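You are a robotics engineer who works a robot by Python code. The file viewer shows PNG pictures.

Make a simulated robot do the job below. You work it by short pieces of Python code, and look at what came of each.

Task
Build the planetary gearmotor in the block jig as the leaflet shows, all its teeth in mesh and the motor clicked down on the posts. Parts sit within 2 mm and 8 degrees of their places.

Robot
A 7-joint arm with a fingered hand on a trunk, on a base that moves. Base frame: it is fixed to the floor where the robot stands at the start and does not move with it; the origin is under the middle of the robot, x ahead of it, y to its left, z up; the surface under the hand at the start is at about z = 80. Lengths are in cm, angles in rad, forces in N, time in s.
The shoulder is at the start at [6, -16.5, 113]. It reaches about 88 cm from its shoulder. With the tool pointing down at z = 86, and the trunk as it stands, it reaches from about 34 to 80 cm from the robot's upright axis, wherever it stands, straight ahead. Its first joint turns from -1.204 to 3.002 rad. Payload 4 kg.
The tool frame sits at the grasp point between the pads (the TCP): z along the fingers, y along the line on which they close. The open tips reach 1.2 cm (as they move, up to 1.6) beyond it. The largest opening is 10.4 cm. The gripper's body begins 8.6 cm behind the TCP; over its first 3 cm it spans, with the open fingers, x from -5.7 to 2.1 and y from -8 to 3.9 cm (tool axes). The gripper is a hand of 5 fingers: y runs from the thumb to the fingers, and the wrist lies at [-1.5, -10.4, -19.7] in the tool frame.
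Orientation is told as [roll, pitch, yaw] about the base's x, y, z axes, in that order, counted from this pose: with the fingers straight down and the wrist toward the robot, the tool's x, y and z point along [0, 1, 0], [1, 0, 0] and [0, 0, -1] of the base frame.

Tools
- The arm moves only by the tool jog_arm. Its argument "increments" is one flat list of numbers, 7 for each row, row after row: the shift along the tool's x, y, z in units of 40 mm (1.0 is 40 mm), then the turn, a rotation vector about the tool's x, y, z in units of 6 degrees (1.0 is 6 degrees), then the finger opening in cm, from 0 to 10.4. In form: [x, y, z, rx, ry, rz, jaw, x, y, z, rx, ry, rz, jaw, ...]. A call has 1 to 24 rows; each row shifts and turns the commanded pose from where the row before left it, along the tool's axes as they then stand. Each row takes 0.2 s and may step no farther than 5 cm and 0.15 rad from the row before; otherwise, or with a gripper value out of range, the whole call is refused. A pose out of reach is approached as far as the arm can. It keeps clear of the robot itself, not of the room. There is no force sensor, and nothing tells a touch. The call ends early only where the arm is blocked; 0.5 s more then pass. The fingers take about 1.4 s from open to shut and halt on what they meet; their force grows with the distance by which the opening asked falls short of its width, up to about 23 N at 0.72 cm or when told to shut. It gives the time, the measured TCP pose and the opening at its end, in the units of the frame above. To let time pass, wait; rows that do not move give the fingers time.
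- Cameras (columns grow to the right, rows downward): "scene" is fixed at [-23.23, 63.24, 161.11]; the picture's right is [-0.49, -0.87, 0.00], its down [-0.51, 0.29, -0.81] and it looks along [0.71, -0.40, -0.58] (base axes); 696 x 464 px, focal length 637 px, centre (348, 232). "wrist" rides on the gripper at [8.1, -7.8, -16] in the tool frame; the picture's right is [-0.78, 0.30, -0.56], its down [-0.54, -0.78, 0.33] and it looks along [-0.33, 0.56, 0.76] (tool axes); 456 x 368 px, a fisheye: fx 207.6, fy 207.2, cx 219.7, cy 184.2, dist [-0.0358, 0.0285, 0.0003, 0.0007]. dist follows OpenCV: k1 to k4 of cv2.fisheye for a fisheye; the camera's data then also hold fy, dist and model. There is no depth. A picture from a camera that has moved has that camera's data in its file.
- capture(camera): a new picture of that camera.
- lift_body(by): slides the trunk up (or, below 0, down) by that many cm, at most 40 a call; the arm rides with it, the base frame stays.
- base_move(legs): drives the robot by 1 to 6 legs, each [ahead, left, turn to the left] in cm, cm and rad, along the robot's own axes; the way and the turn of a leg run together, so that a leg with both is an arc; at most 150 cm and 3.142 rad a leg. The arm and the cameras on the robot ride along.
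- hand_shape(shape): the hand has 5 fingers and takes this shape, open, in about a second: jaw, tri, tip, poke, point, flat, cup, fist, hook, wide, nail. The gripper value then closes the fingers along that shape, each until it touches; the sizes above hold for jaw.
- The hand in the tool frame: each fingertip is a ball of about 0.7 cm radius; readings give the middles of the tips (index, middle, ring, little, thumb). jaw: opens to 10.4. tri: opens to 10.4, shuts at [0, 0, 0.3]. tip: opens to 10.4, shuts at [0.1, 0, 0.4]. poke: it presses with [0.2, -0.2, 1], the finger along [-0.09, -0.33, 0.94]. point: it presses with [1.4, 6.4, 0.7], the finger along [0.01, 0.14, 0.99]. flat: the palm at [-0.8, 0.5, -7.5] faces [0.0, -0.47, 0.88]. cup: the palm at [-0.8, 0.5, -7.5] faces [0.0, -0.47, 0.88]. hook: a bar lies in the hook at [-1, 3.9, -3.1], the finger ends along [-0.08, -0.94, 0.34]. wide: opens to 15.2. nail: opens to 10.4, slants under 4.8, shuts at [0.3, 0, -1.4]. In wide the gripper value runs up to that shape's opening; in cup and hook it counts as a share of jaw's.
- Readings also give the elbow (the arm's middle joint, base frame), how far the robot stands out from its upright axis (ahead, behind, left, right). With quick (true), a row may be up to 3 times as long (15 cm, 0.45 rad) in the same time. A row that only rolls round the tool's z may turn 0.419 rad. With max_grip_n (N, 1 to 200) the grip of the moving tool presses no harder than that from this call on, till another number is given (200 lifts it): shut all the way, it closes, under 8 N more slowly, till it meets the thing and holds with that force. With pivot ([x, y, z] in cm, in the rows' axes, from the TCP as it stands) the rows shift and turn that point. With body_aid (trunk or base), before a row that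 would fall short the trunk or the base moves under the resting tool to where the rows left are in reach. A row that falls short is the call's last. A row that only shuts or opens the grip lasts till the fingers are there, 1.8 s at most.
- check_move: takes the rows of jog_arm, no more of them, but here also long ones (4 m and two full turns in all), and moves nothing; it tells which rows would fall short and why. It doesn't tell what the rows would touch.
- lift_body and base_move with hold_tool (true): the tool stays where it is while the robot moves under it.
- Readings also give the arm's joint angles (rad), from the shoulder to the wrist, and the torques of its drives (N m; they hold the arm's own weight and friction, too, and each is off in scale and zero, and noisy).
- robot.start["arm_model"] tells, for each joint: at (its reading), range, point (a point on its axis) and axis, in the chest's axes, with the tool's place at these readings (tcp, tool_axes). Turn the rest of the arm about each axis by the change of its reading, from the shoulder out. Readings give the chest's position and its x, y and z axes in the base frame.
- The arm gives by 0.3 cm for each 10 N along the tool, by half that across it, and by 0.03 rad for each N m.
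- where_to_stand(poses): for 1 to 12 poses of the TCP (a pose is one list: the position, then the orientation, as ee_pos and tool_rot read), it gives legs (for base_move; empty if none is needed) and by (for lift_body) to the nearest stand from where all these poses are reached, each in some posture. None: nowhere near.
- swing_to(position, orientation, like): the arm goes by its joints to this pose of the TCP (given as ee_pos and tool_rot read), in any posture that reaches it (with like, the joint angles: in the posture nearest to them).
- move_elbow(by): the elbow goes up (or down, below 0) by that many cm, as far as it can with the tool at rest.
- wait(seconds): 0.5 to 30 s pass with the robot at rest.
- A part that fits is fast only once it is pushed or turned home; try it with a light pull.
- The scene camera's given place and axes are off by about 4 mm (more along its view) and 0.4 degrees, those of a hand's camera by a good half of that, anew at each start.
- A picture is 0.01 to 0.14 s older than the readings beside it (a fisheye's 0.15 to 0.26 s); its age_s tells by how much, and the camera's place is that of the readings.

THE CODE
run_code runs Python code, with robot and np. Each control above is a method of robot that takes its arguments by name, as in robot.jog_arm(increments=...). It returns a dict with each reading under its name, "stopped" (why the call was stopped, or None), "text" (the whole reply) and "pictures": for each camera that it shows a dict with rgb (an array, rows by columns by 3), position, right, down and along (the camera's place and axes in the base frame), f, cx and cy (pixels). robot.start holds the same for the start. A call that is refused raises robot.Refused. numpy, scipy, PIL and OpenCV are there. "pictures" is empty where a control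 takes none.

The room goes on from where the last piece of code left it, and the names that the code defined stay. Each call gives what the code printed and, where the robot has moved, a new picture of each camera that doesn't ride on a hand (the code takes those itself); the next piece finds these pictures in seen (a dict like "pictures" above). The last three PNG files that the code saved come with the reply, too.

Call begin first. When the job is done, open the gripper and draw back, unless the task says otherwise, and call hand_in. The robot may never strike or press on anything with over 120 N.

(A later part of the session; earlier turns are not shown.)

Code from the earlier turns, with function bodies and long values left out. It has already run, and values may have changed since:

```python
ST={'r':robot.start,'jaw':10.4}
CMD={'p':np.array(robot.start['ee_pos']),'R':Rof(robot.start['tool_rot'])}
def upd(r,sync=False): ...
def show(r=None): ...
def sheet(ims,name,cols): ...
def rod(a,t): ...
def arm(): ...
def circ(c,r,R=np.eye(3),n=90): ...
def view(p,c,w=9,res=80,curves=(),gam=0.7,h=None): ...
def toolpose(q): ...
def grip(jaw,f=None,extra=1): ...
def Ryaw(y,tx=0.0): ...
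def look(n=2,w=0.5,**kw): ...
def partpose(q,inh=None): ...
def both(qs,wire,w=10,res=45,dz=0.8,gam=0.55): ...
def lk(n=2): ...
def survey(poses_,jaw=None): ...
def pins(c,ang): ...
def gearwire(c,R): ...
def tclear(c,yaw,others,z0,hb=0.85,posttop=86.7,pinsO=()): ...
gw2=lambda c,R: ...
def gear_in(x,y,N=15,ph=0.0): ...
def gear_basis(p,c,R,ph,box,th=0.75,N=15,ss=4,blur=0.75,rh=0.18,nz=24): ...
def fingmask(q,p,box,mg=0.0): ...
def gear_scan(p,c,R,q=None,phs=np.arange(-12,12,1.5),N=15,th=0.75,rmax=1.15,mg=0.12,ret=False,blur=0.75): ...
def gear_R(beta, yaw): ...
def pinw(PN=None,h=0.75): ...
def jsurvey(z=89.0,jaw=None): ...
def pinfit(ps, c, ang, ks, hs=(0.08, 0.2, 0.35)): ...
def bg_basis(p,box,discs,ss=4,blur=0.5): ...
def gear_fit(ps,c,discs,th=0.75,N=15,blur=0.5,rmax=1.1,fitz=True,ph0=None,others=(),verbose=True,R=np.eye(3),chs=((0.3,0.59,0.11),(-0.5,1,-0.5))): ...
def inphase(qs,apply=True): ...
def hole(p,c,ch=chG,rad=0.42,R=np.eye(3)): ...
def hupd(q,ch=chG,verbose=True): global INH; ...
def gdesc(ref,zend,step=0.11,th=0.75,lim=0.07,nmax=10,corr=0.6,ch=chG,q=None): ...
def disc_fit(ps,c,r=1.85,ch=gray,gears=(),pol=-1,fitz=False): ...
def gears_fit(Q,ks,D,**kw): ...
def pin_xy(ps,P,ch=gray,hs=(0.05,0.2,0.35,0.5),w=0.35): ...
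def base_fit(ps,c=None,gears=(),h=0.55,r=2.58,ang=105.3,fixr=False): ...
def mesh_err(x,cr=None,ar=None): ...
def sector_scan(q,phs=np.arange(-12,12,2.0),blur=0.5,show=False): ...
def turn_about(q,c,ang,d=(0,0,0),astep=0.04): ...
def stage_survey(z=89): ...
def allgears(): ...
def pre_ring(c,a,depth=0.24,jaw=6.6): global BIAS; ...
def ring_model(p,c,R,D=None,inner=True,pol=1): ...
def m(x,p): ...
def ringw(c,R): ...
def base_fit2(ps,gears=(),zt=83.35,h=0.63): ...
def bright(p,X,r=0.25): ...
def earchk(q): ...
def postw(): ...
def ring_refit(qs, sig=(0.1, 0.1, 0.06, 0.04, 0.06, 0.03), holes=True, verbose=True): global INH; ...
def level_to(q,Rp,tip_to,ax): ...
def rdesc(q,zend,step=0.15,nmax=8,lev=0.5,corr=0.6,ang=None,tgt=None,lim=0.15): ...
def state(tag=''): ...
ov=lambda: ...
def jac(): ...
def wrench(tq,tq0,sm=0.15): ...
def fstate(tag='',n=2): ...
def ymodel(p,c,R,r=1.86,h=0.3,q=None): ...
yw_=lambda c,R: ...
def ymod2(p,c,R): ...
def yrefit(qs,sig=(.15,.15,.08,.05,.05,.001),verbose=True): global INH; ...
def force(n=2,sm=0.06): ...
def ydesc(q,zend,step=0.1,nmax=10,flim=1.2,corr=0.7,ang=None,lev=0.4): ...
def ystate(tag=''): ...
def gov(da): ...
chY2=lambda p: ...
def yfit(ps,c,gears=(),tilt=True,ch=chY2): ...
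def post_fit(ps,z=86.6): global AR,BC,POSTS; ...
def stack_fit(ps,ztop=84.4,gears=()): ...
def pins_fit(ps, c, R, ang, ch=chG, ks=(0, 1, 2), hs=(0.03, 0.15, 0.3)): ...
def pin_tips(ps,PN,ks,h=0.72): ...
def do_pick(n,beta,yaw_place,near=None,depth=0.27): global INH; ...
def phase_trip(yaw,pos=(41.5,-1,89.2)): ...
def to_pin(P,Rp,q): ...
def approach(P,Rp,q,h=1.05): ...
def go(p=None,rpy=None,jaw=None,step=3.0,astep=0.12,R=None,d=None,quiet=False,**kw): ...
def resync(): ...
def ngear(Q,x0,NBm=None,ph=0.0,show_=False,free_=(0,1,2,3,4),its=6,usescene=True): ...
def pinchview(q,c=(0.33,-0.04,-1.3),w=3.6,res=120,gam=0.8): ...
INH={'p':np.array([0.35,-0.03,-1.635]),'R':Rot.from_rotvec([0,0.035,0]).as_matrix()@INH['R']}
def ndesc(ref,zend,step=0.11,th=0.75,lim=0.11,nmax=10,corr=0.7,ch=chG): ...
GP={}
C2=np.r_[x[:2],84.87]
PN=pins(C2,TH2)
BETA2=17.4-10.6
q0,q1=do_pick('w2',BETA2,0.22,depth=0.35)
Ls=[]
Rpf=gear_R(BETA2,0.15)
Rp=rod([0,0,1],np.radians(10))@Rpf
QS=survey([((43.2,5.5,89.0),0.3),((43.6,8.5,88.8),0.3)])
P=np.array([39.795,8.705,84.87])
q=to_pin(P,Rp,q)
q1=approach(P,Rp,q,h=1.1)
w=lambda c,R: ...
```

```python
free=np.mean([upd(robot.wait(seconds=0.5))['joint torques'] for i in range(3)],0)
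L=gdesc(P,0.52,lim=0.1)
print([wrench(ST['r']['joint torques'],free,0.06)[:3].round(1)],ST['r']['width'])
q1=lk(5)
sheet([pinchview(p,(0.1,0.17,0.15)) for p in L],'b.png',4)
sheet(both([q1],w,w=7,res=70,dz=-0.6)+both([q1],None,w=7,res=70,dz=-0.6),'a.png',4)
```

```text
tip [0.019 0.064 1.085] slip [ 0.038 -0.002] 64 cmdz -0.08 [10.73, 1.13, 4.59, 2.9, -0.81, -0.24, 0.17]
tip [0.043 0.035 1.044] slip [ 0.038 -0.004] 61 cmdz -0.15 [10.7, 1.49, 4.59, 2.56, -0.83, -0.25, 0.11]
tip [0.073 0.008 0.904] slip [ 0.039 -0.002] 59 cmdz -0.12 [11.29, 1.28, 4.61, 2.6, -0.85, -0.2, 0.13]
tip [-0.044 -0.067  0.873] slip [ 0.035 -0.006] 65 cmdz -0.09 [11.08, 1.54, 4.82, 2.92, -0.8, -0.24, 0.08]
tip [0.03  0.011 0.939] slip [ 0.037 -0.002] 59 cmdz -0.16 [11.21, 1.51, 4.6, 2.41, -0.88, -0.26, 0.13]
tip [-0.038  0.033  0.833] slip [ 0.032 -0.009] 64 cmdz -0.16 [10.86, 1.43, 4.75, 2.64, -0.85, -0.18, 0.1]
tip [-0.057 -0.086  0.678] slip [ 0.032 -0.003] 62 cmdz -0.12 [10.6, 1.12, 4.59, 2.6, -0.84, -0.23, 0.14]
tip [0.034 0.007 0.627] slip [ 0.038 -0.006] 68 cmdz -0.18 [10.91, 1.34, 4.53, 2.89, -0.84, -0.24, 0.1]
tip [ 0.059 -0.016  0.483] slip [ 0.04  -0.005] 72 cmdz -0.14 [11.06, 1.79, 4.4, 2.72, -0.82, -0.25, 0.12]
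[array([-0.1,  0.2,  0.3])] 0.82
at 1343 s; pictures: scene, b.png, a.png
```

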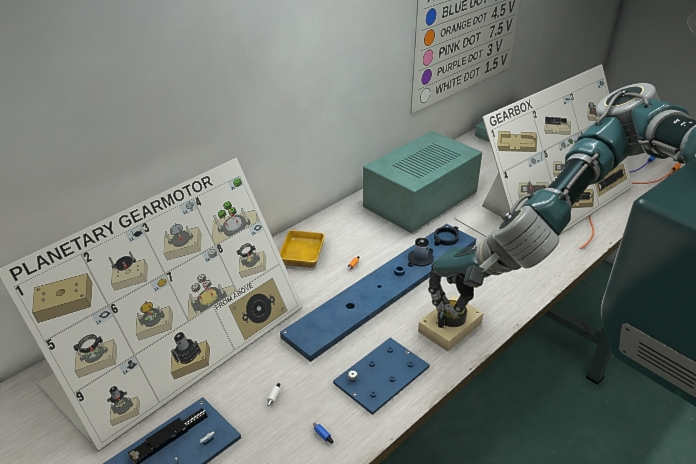

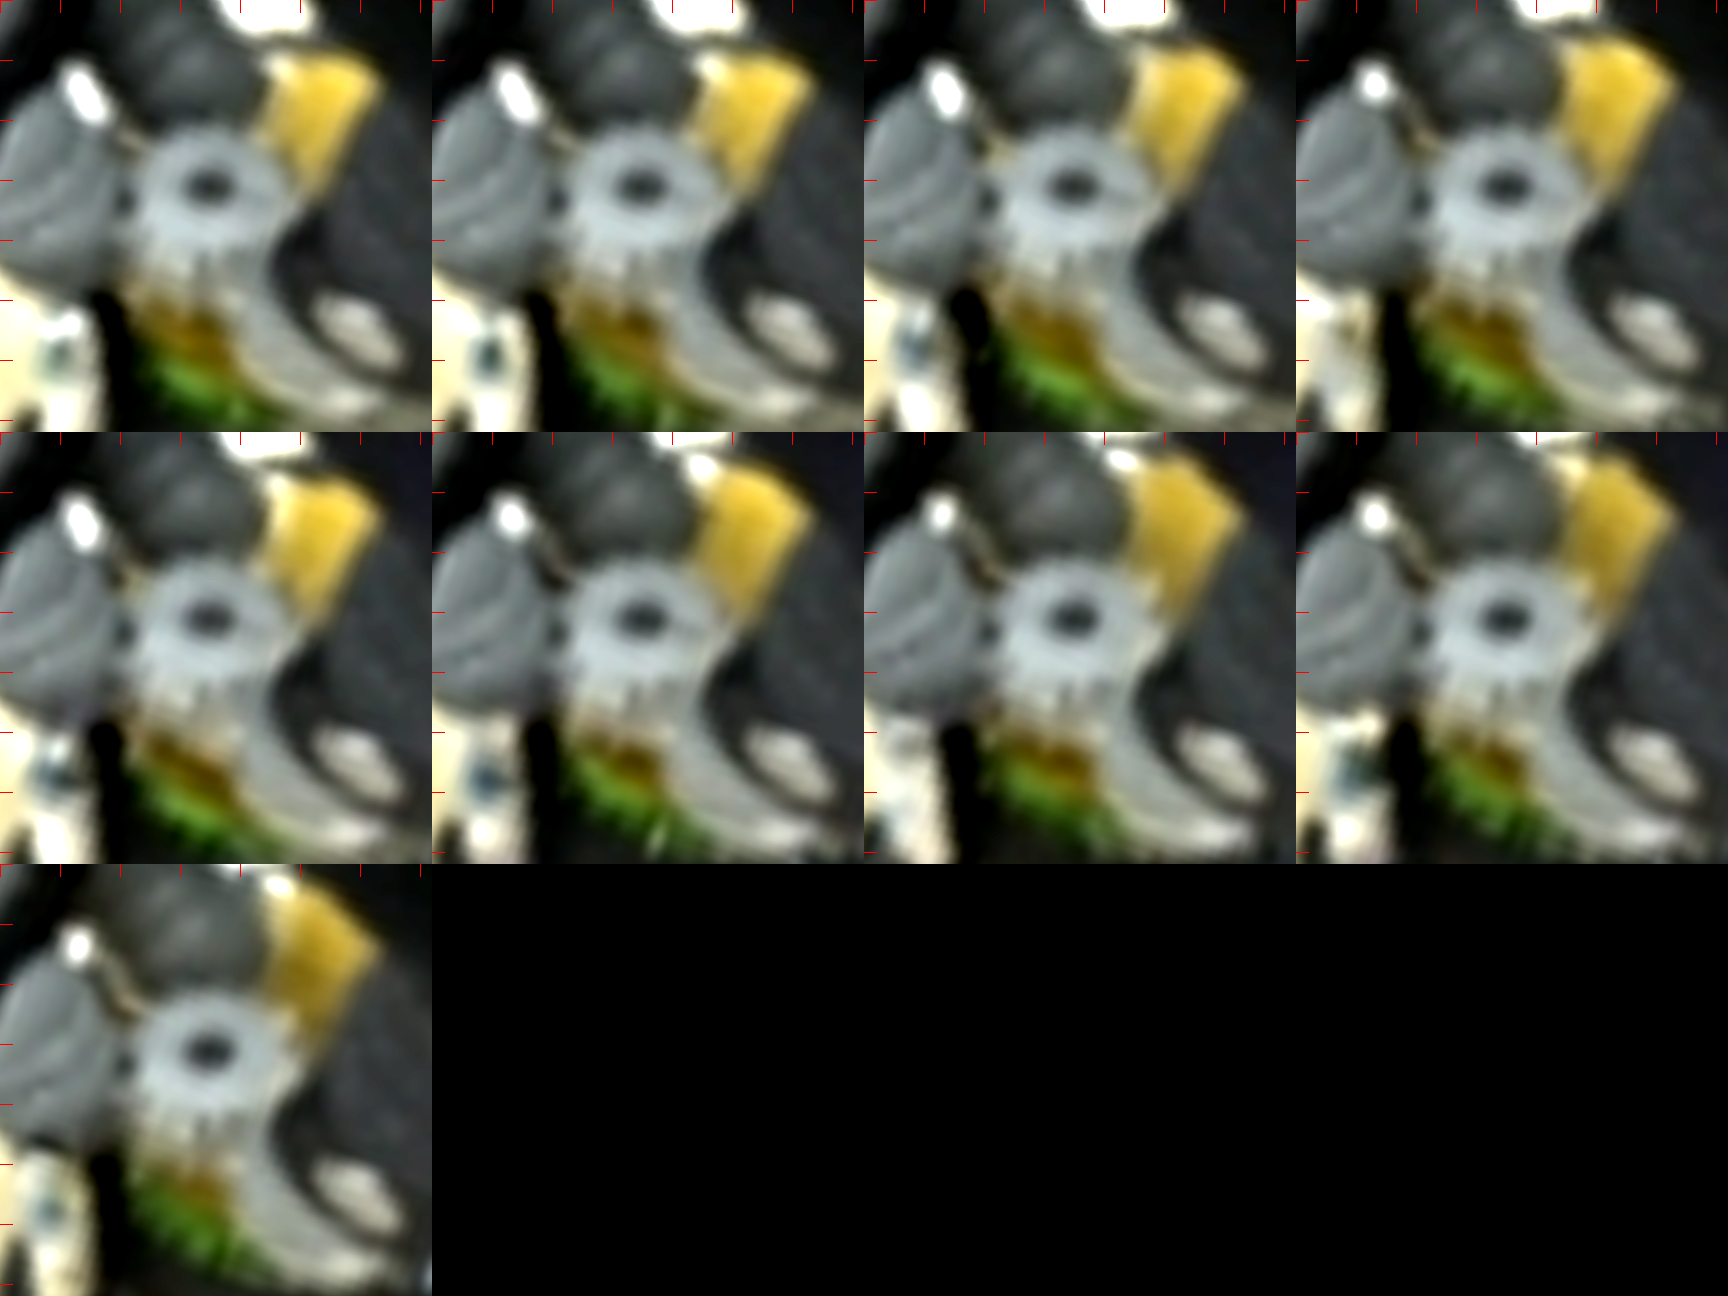

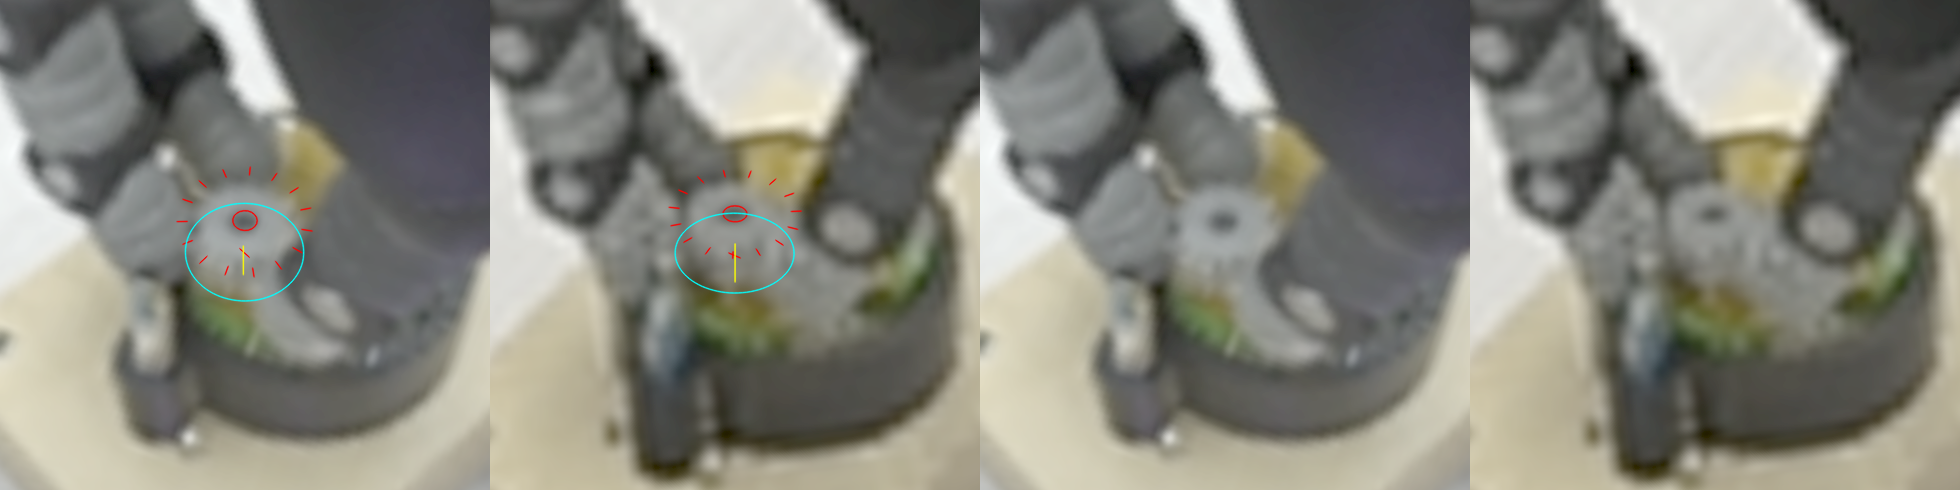

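```python
def arc_to(th,beta_R,z,n=1):
    q=look(2,0);hupd(q,verbose=False);c,R=partpose(q);tip=c-0.75*R[:,2];tg=C2+[1.35*np.cos(np.radians(th)),1.35*np.sin(np.radians(th)),z]
    t,Rt=toolpose(q);a=np.arctan2((beta_R@R.T)[1,0],(beta_R@R.T)[0,0]);dR=rod([0,0,1],a)
    go(d=tg+dR@(t-tip)-t,R=dR@CMD['R'],step=0.1,astep=0.02,quiet=True);q=look(3,0.5);hupd(q);c,R=partpose(q);d=c-0.75*R[:,2]-C2
    print('ang',round(np.degrees(np.arctan2(d[1],d[0]))%360,1),'r',np.hypot(*d[:2]).round(3),'z',d[2].round(3),'phase',round(np.degrees(np.arctan2(R[1,0],R[0,0]))%24,1),'F',wrench(ST['r']['joint torques'],free,0.06)[:3].round(1),ST['r']['width']);return q
L=[arc_to(104,rod([0,0,1],np.radians(5))@Rpf,0.46),arc_to(100,Rpf,0.46)]
sheet([pinchview(p,(0.1,0.17,0.15)) for p in L],'b.png',4)
```

```text
  inh [ 0.117  0.219 -0.204] 70.3 2.6
ang 104.2 r 1.342 z 0.4 phase 11.8 F [-0.4  0.1  0.3] 0.82
  inh [ 0.119  0.22  -0.204] 69.3 2.3
ang 103.2 r 1.344 z 0.464 phase 6.6 F [-0.3  0.4  0.2] 0.82
at 1347 s; pictures: scene, b.png
```

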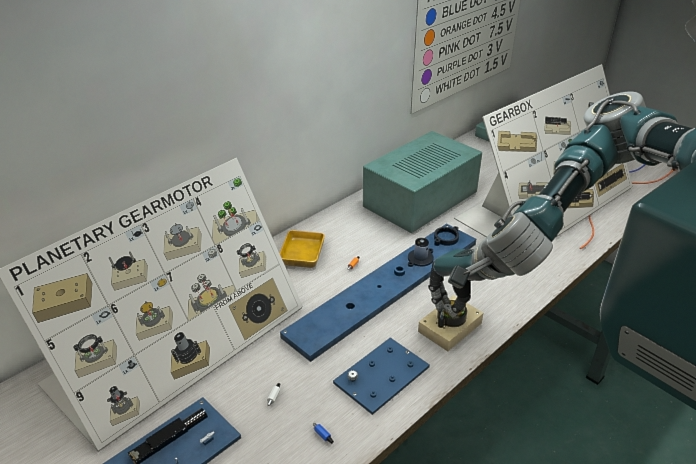

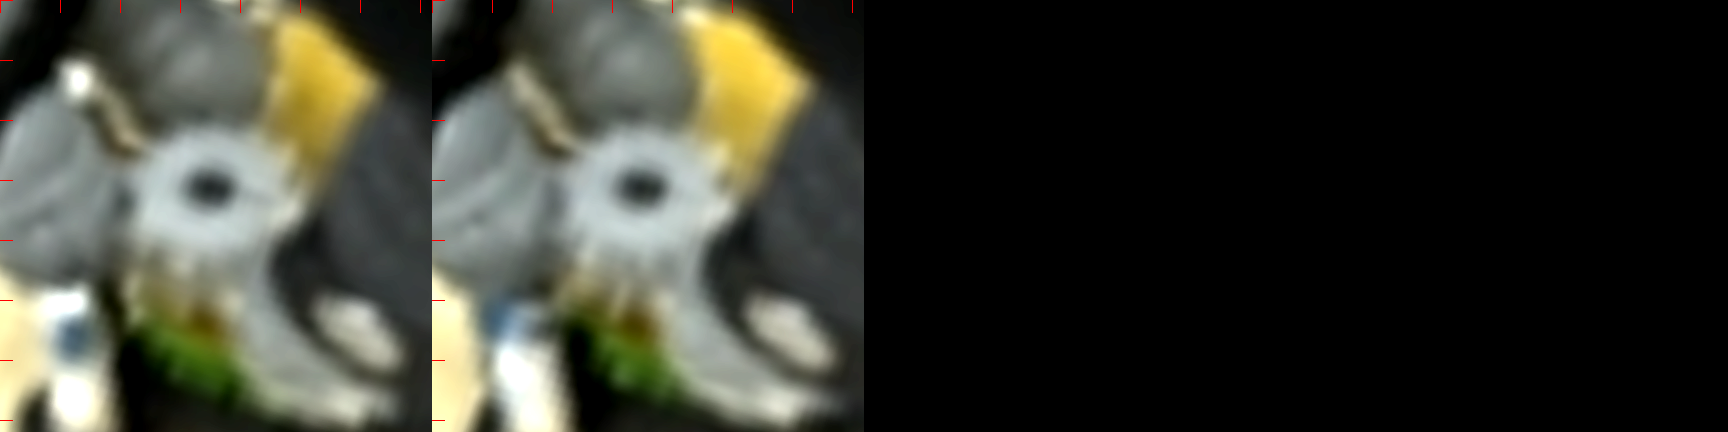

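```python
qq=arc_to(98,Rpf,0.46)
c,R=partpose(qq);d=c-C2
if np.degrees(np.arctan2(d[1],d[0]))>100: qq=arc_to(98,Rpf,0.46)
grip(1.9,5,2);qa=lk(3);print(force(1).round(1))
go(d=[0,0,1.2],step=0.3,quiet=True);go(d=[0,0,2.2],step=1,quiet=True);show()
QS=survey([((43.2,5.5,89.0),0.3),((44.2,7.5,89),0.8),((43.8,5.5,89),1.05),((44,11,89),0.8)])
PN=pins(C2,100.5)
ims=[view(p,C2,6,65,[circ(C2,1.86),circ(PN[1]+[0,0,0.72],0.84),circ(PN[0]+[0,0,0.72],0.84)]+[np.array([P_,P_+[0,0,0.75]]) for P_ in PN],gam=0.8) for p in [qa]+QS]
sheet(ims+[view(p,C2,6,65,gam=0.8) for p in [QS[3]['S']]+QS],'a.png',5)
```

```text
inh [ 0.111  0.224 -0.204] 65.7 2.0
ang 94.9 r 1.433 z 0.485 phase 6.6 F [-0.1  0.2 -0.3] 0.81
w 1.68 [[0.9, 1.51, 0.36], [-0.85, 1.7, 0.55], [-2.52, -0.73, -5.57], [-3.55, -0.79, -6.23], [0.07, -1.74, 0.27]] None
[ 0.1  0.4 -0.7 -0.1 -0.7  1.1]
t 1353.5 pos [39.92, 8.72, 89.3] rot [0.001, -0.013, 0.121] w 1.68 stop None | cmd [39.93  8.66 89.19] [ 0.007 -0.018  0.132]
at 1361 s; pictures: scene, a.png
```

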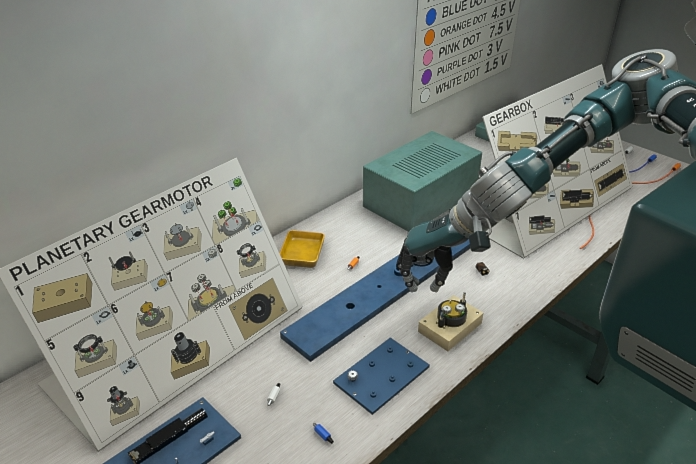

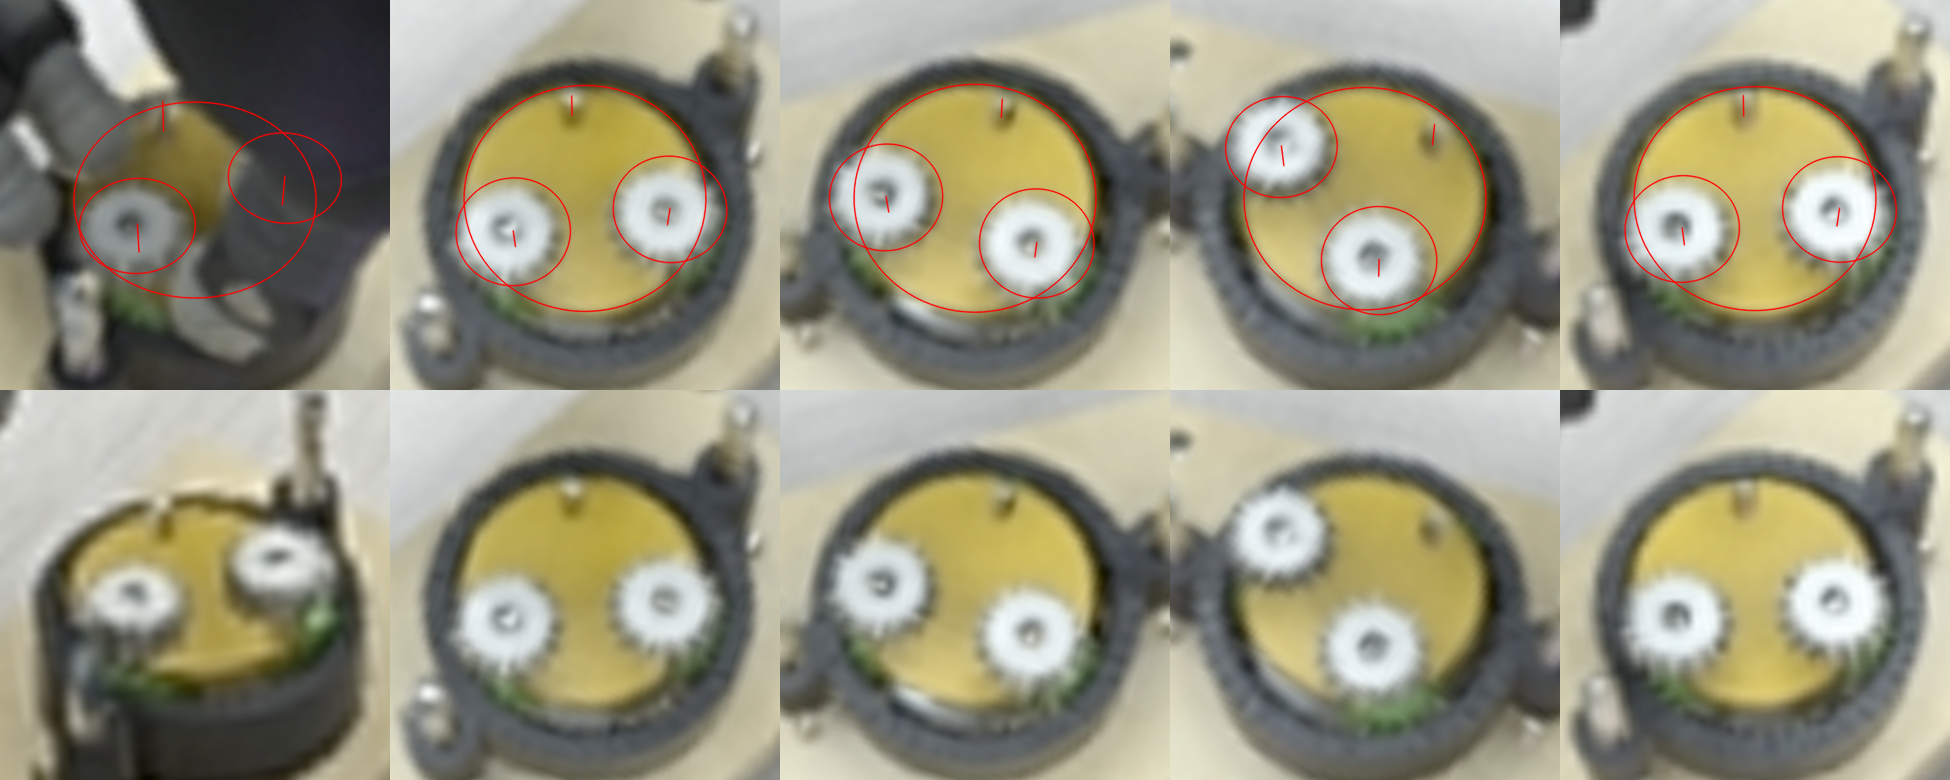

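```python
WCH=((0.3,0.59,0.11),(0.5,0.5,-1))
GP={k:np.r_[PN[k]+[0.03,0.04,0.72],BETA2] for k in (0,1)}
x=yfit(QS,C2,gears=list(GP.values()));C2=np.r_[x[:2],84.87]
o=pin_tips(QS,PN,[2],h=0.65)
D2=[(C2,1.86),(C2-[0,0,0.3],2.2)]
gears_fit(QS,[0,1],D2,chs=WCH)
print([(mesh_err(GP[k]),mesh_err(GP[k],C2)) for k in GP])
```

```text
fit n 162 med 0.076 x [40.283, 7.486, 84.842, -0.017, 0.051, 1.882] sd [0.01, 0.007, 0.027, 0.011, 0.012, 0.006]
pin 2 [41.553  6.958 84.87 ] spread [0.026 0.018] r 1.376 ang 97.4
  centre [40.077  8.817 85.547] phase 6.7 per view [6.5 6.9 7.  6.5] [0.06 0.08 0.08 0.09] cost [0.89 0.95 1.19 0.94]
0 r 1.347 ang 98.8 z 0.677
  centre [39.247  6.625 85.543] phase 4.7 per view [4.3 5.5 4.9 4.2] [0.07 0.07 0.06 0.12] cost [0.89 0.91 0.84 0.87]
1 r 1.347 ang 99.7 z 0.673
[((np.float64(-0.147), np.float64(1.412)), (np.float64(-0.048), np.float64(1.347))), ((np.float64(-0.053), np.float64(1.227)), (np.float64(-0.053), np.float64(1.347)))]
at 1361 s; pictures: none, as the robot has not moved
```

```python
P=np.array([41.545,6.985,84.87])
for yw in np.arange(0.78,1.02,0.03): print('P2',round(yw,2),np.round(tclear(P,yw,[GP[0][:3],GP[1][:3]],84.87),2))
BETA3=5.5
go([42,18,89.5],R=Ryaw(0.8),quiet=True)
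q0,q1=do_pick('w1',BETA3+0.0,0.88,near=0.75,depth=0.35);arm()
sheet(both([q0,q1],gearwire,w=5,res=90,dz=-0.3)+both([q0,q1],None,w=5,res=90,dz=-0.3),'a.png',4)
```

```text
P2 0.78 [ 0.45 -0.2   9.  ]
P2 0.81 [ 0.38 -0.14  9.  ]
P2 0.84 [ 0.31 -0.09  9.  ]
P2 0.87 [ 0.24 -0.03  9.  ]
P2 0.9 [0.17 0.02 9.  ]
P2 0.93 [0.1  0.02 9.  ]
P2 0.96 [ 0.03 -0.01  9.  ]
P2 0.99 [-0.04 -0.05  9.  ]
pick yaw 0.954
  err [ 0.019 -0.094  0.04 ] [ 0.0065 -0.0051  0.004 ]
  err [-0.006  0.016  0.042] [-0.0063 -0.0004 -0.0059]
w 1.68 [[0.92, 1.58, 0.38], [-0.8, 1.7, 0.42], [-2.56, -0.74, -5.52], [-3.55, -0.79, -6.23], [0.02, -1.69, 0.33]] None
w 0.69 [[0.92, 1.15, 0.49], [-0.84, 1.06, 0.36], [-2.48, -0.65, -6.17], [-3.63, -0.72, -6.77], [0.02, -1.35, 0.29]] None
  inh [ 0.251  0.165 -0.16 ] 90.4 3.7
  inh [ 0.251  0.167 -0.16 ] 92.0 3.9
0.69 [[0.92, 1.15, 0.49], [-0.84, 1.06, 0.36], [-2.54, -0.63, -6.44], [-3.71, -0.63, -6.85], [0.02, -1.35, 0.29]]
  in-hand phase [3.1 4. ] [0.063 0.059] -> 3.6
q [1.309, 0.194, -1.878, 1.801, 0.593, -0.976, 1.22] elbow [40.54, -10.4, 113.23] wrist [ 32.7  19.2 103.7] clear leaflet/wall [23.6 45.3]
at 1374 s; pictures: scene, a.png
```

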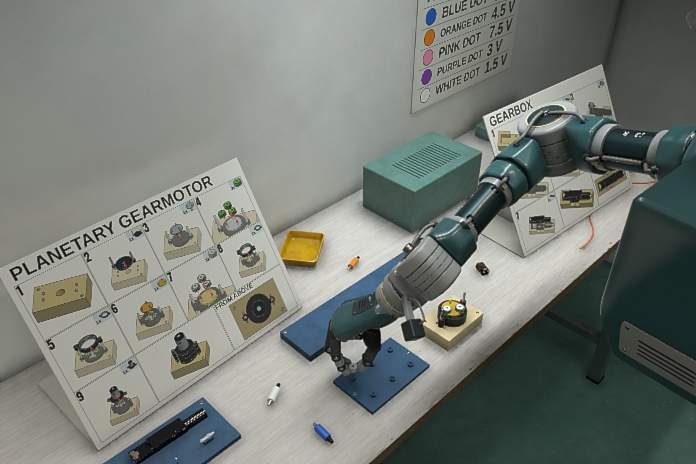

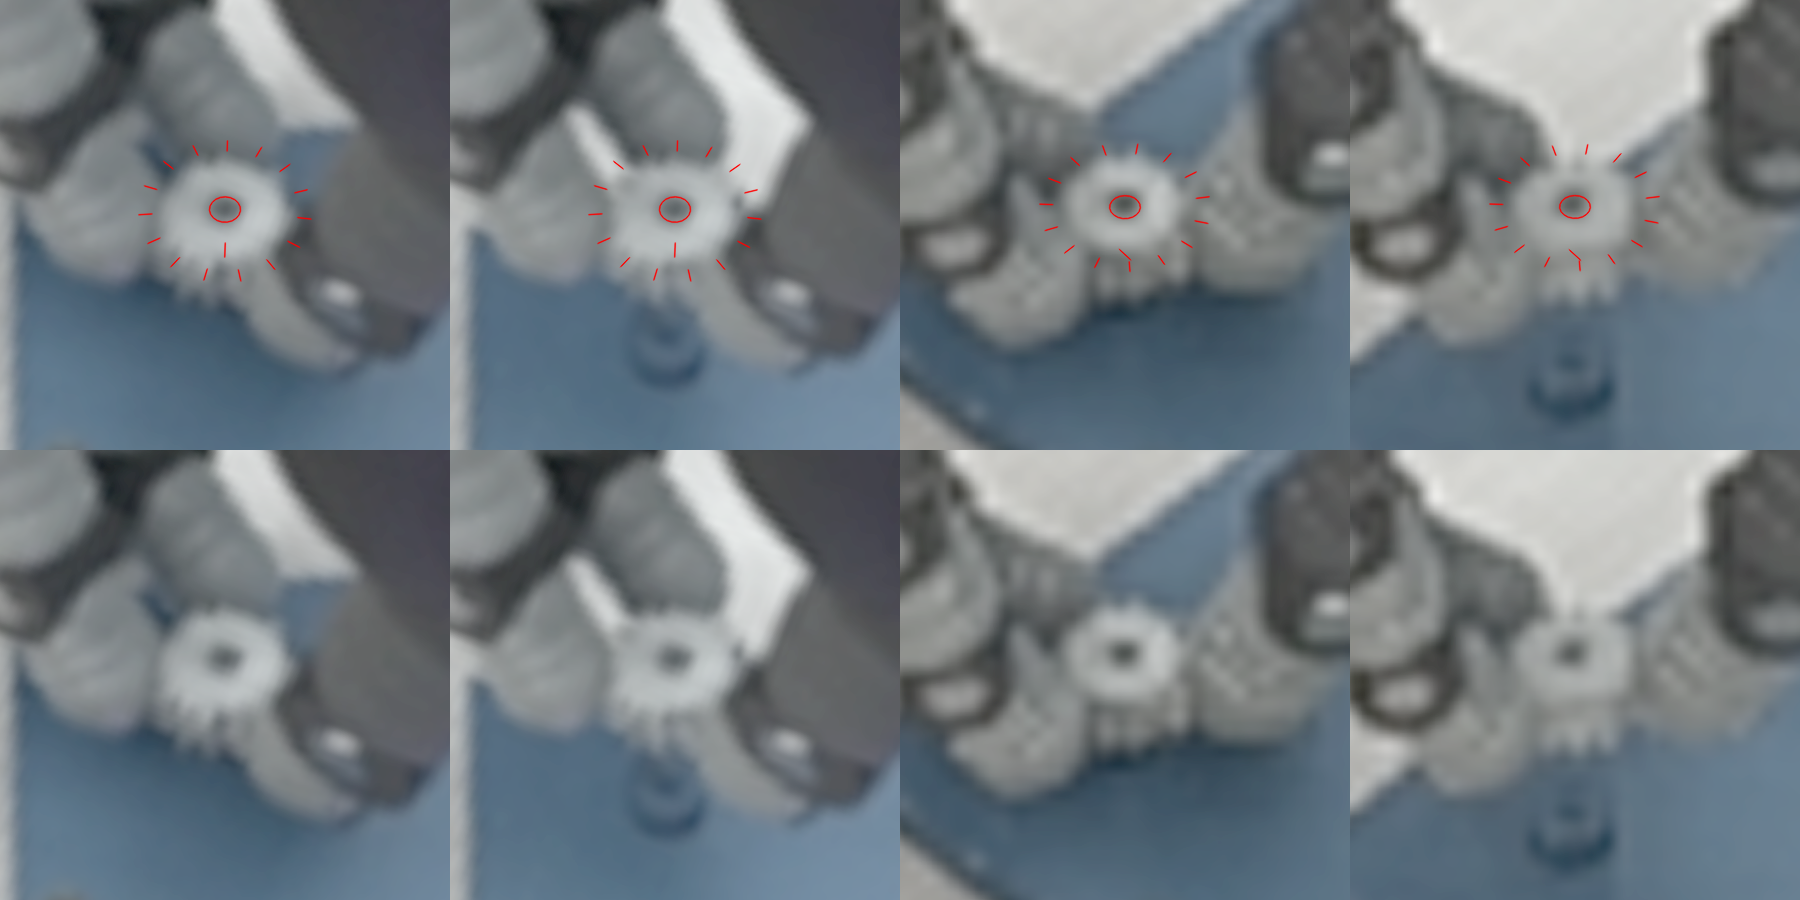

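```python
print([np.round(gear_scan(p['S'],*partpose(p),p,blur=0.5),3) for p in (q0,q1)])
show();go(d=[0,0,2],step=0.8,quiet=True);go([40,20,89.4],R=Ryaw(0.9),step=1.5,astep=0.08,quiet=True);show()
go([45,2,89.3],step=1.5,quiet=True);qa=lk(6);hupd(qa);go([43,-2.5,89.3],step=1.5,quiet=True);go(d=[0,0,-3],step=1,quiet=True);qb=lk(6);hupd(qb);go(d=[0.3,-0.5,0.3],quiet=True);qc=lk(6);hupd(qc)
inphase([qa,qb,qc],False)
sheet([view(p,partpose(p)[0]-[0,0,0.3],4,110,gearwire(*partpose(p)),gam=0.8) for p in (qa,qb,qc)]+[view(p,partpose(p)[0]-[0,0,0.3],4,110,gam=0.8) for p in (qa,qb,qc)],'a.png',3)
```

```text
[array([0.977, 0.05 , 0.973]), array([4.88, 0.02, 1.1 ])]
t 1373.7 pos [37.78, 28.73, 83.91] rot [0.003, -0.004, 0.957] w 0.69 stop None | cmd [37.63 28.67 84.03] [ 0.004 -0.011  0.965]
t 1376.5 pos [40.06, 20.14, 89.38] rot [0.001, 0.005, 0.891] w 0.65 stop None | cmd [40.  20.  89.4] [0.  0.  0.9]
  inh [ 0.165  0.191 -0.16 ] 91.1 3.9
  inh [ 0.166  0.194 -0.16 ] 73.2 4.2
  inh [ 0.165  0.194 -0.16 ] 78.0 4.1
  in-hand phase [1.6 0.6 0.6] [0.137 0.13  0.128] -> 1.0
at 1384 s; pictures: scene, a.png
```

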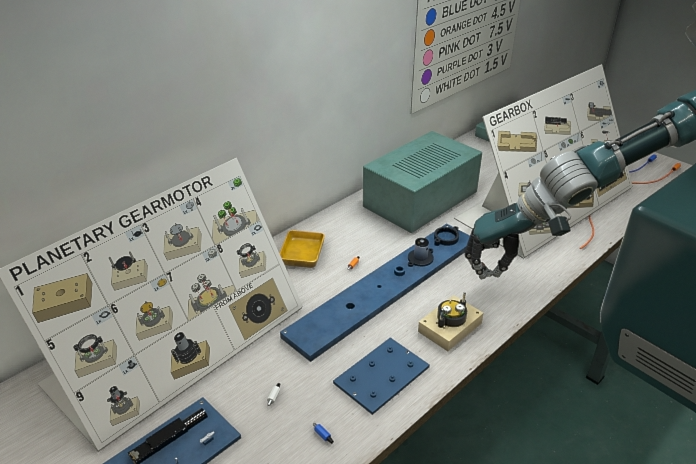

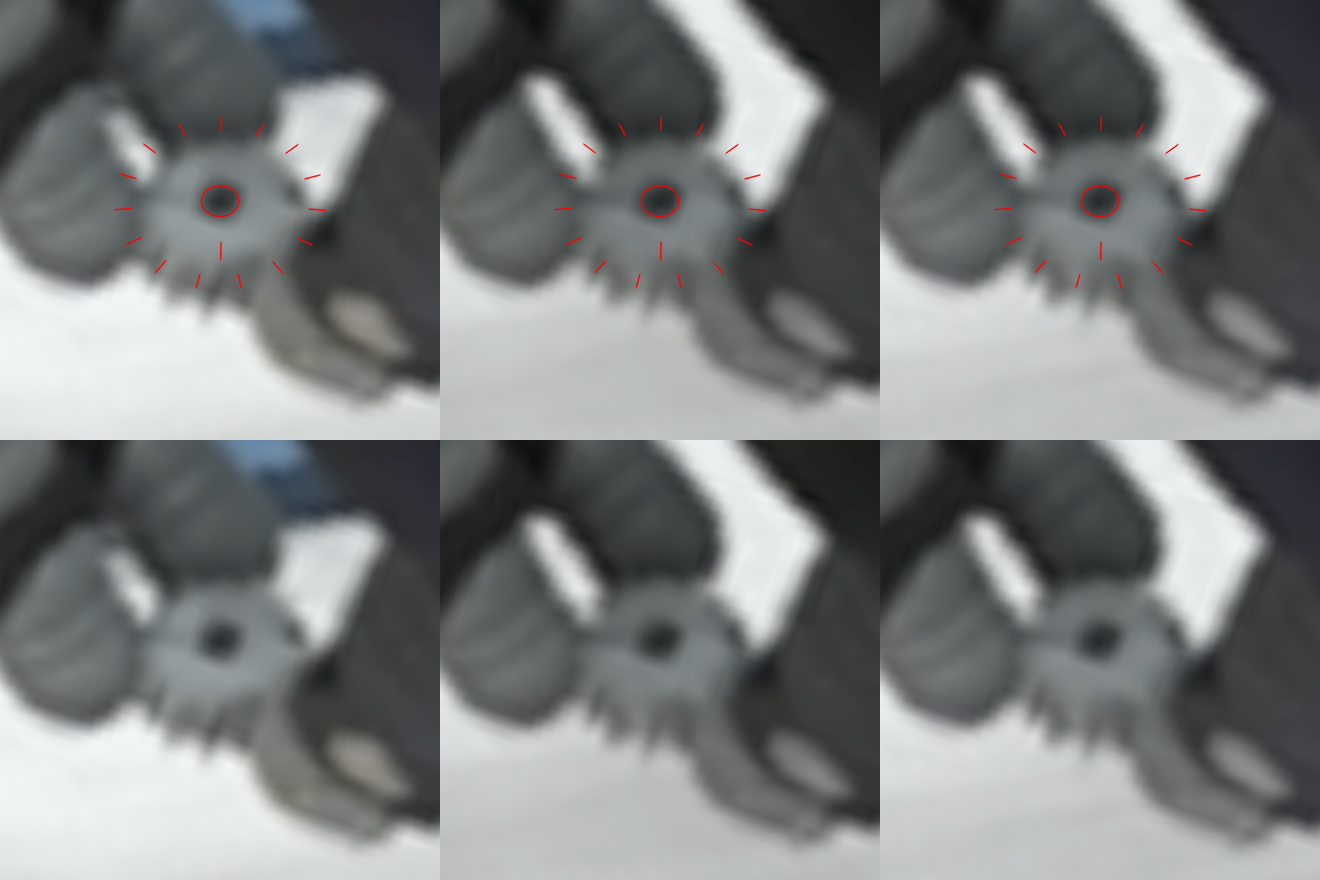

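```python
print(q1['ft'],qc['ft'],sep='\n')
go(d=[0,0,2.8],step=1,quiet=True);go([51.5,14.5,89.3],step=1.5,quiet=True);go(d=[0,0,-4.5],step=1,quiet=True);qd=lk(8);hupd(qd);go(d=[0.1,0.45,0.1],quiet=True);qe=lk(8);hupd(qe);print(qe['ft'])
sheet(both([qd,qe],gw2,w=4,res=110,dz=-0.3)+both([qd,qe],None,w=4,res=110,dz=-0.3),'a.png',4)
sheet([pinchview(p,(0.1,0.17,0.15)) for p in (q0,q1,qd,qe)],'b.png',4)
```

```text
[[0.92, 1.15, 0.49], [-0.84, 1.06, 0.36], [-2.54, -0.63, -6.44], [-3.71, -0.63, -6.85], [0.02, -1.35, 0.29]]
[[0.89, 1.14, 0.35], [-0.87, 1.09, 0.33], [-2.58, -0.53, -6.44], [-3.71, -0.63, -6.85], [0.02, -1.35, 0.29]]
  inh [ 0.143  0.177 -0.16 ] 88.6 3.4
  inh [ 0.145  0.179 -0.16 ] 98.0 3.4
[[0.9, 1.09, 0.33], [-0.88, 1.12, 0.37], [-2.58, -0.53, -6.44], [-3.71, -0.63, -6.85], [-0.05, -1.29, 0.32]]
at 1392 s; pictures: scene, a.png, b.png
```

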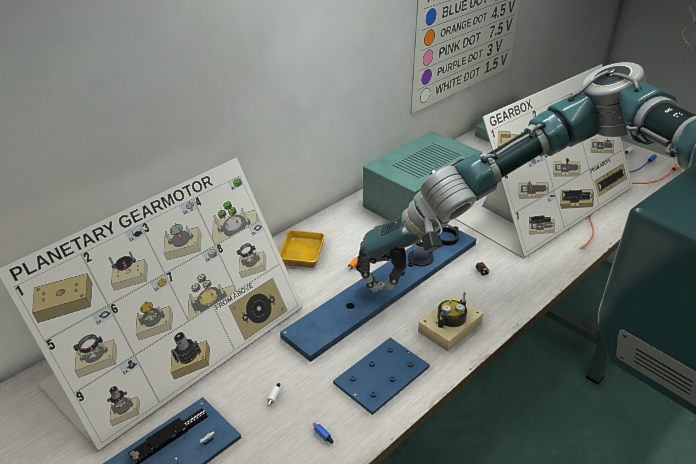

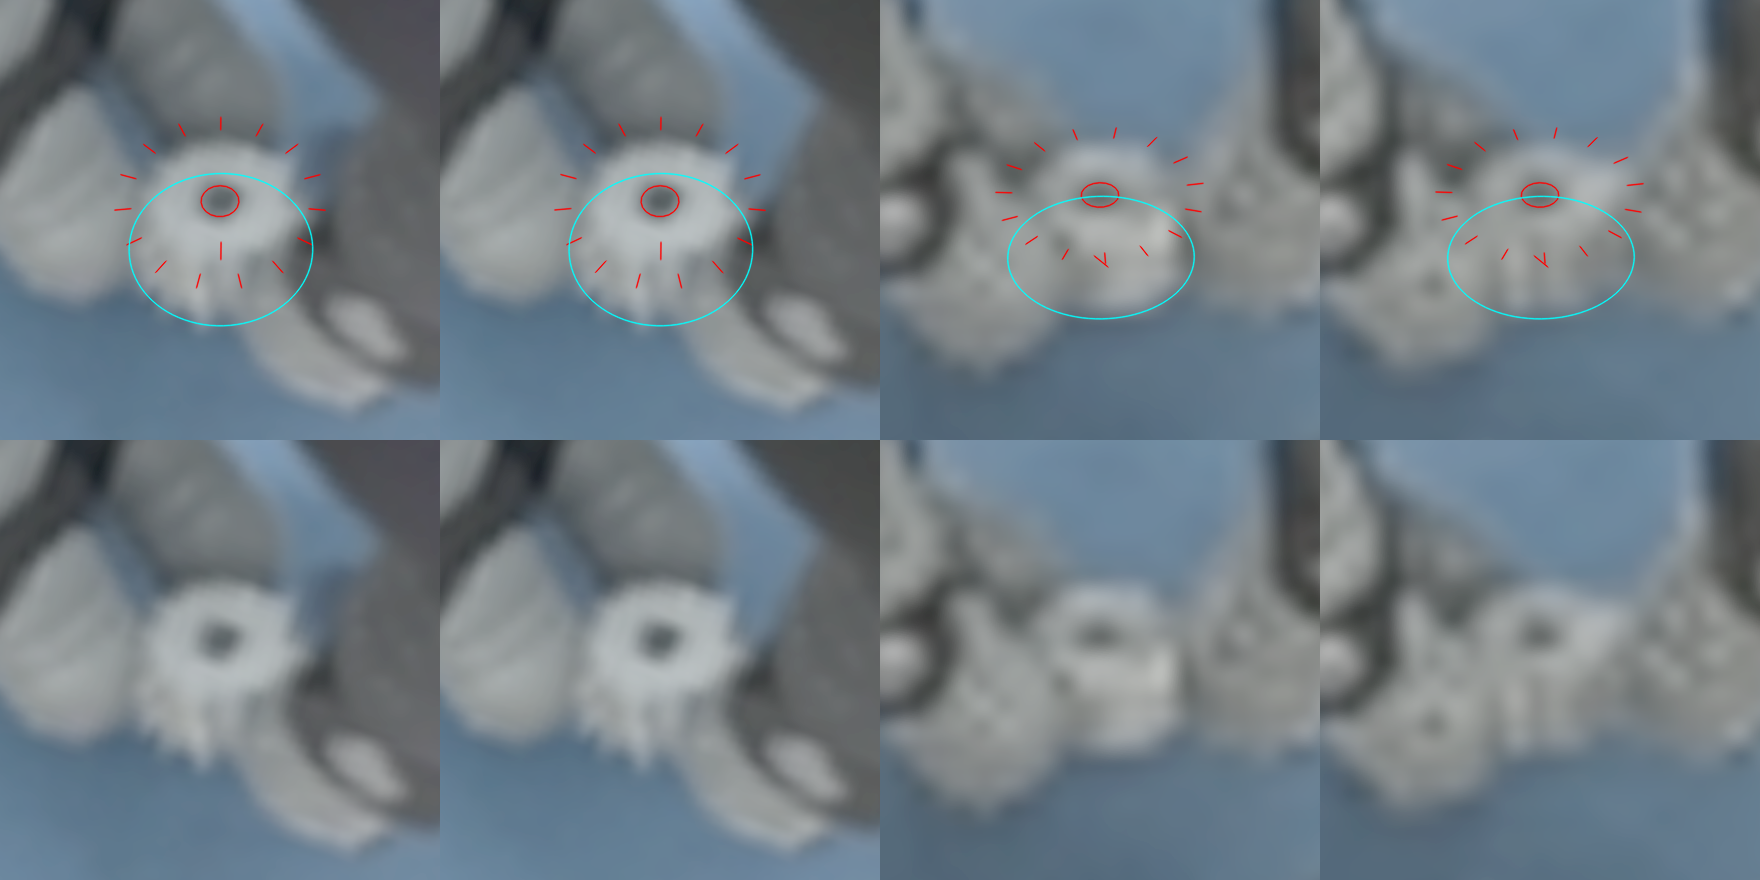

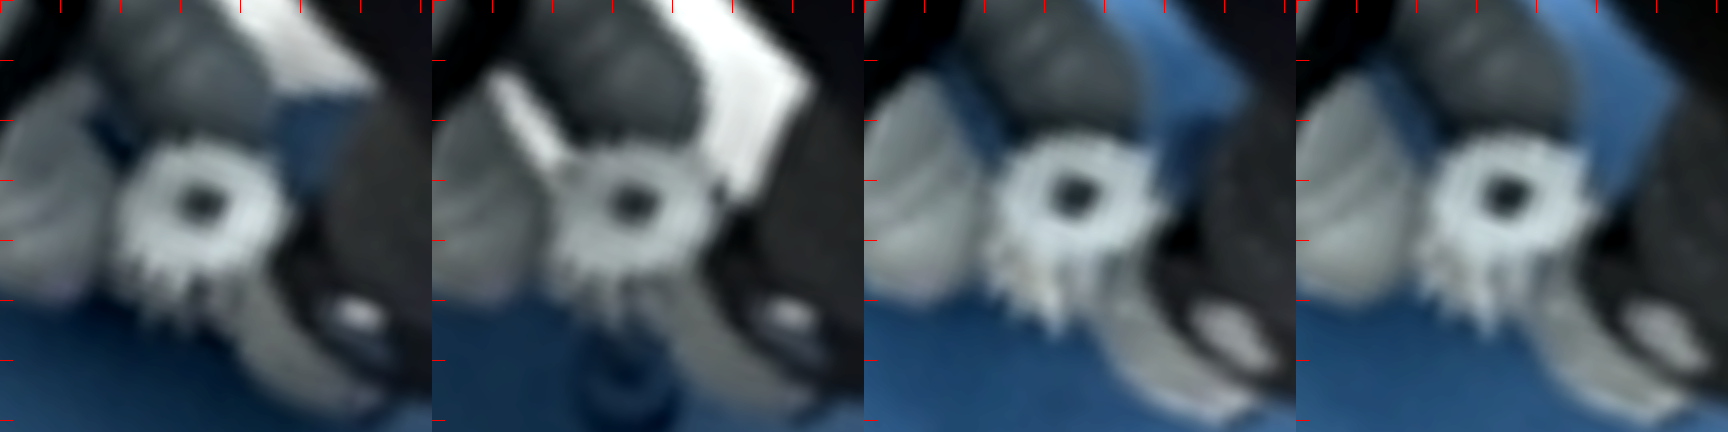

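```python
INH['R']=INH['R']@rod([0,0,1],np.radians(1.0))
Rp=gear_R(7.2,0.89)
go(d=[0,0,4.3],step=1,quiet=True);show()
QS=survey([((44.6,8.5,89),0.9),((44.2,6.2,89),0.9)])
x=yfit(QS,C2,gears=list(GP.values()));o=pin_tips(QS,PN,[2],h=0.65)
q=look(2);q=to_pin(P,Rp,q);show()
w=lambda c,R:gw2(c,R)+[(np.array([P,P+[0,0,0.75]]),(255,255,0))]
sheet([view(p,C2,6,75,[circ(C2,1.86),np.array([P,P+[0,0,0.75]])],gam=0.8) for p in QS]+[view(p,C2,6,75,gam=0.8) for p in QS],'b.png',4)
sheet(both([q],w,w=8,res=60,dz=-1.6)+both([q],None,w=8,res=60,dz=-1.6),'a.png',4)
```

```text
hand yaw 0.898
t 1393.8 pos [51.5, 14.91, 89.12] rot [0.0, 0.006, 0.891] w 0.94 stop None | cmd [51.6  14.95 89.2 ] [0.  0.  0.9]
fit n 84 med 0.068 x [40.282, 7.445, 84.806, 0.029, 0.002, 1.865] sd [0.03, 0.015, 0.089, 0.023, 0.026, 0.012]
pin 2 [41.53   6.976 84.87 ] spread [0.013 0.041] r 1.348 ang 97.8
  err [ 0.095  0.082 -0.182] [ 0.002 -0.001  0.006]
  err [ 0.064 -0.126  0.03 ] [ 0.003 -0.002 -0.002]
  inh [ 0.165  0.179 -0.16 ] 72.9 2.5
t 1400.5 pos [41.39, 6.77, 88.51] rot [0.007, -0.004, 0.9] w 0.87 stop None | cmd [41.38  6.84 88.52] [ 0.004 -0.013  0.913]
at 1400 s; pictures: scene, b.png, a.png
```

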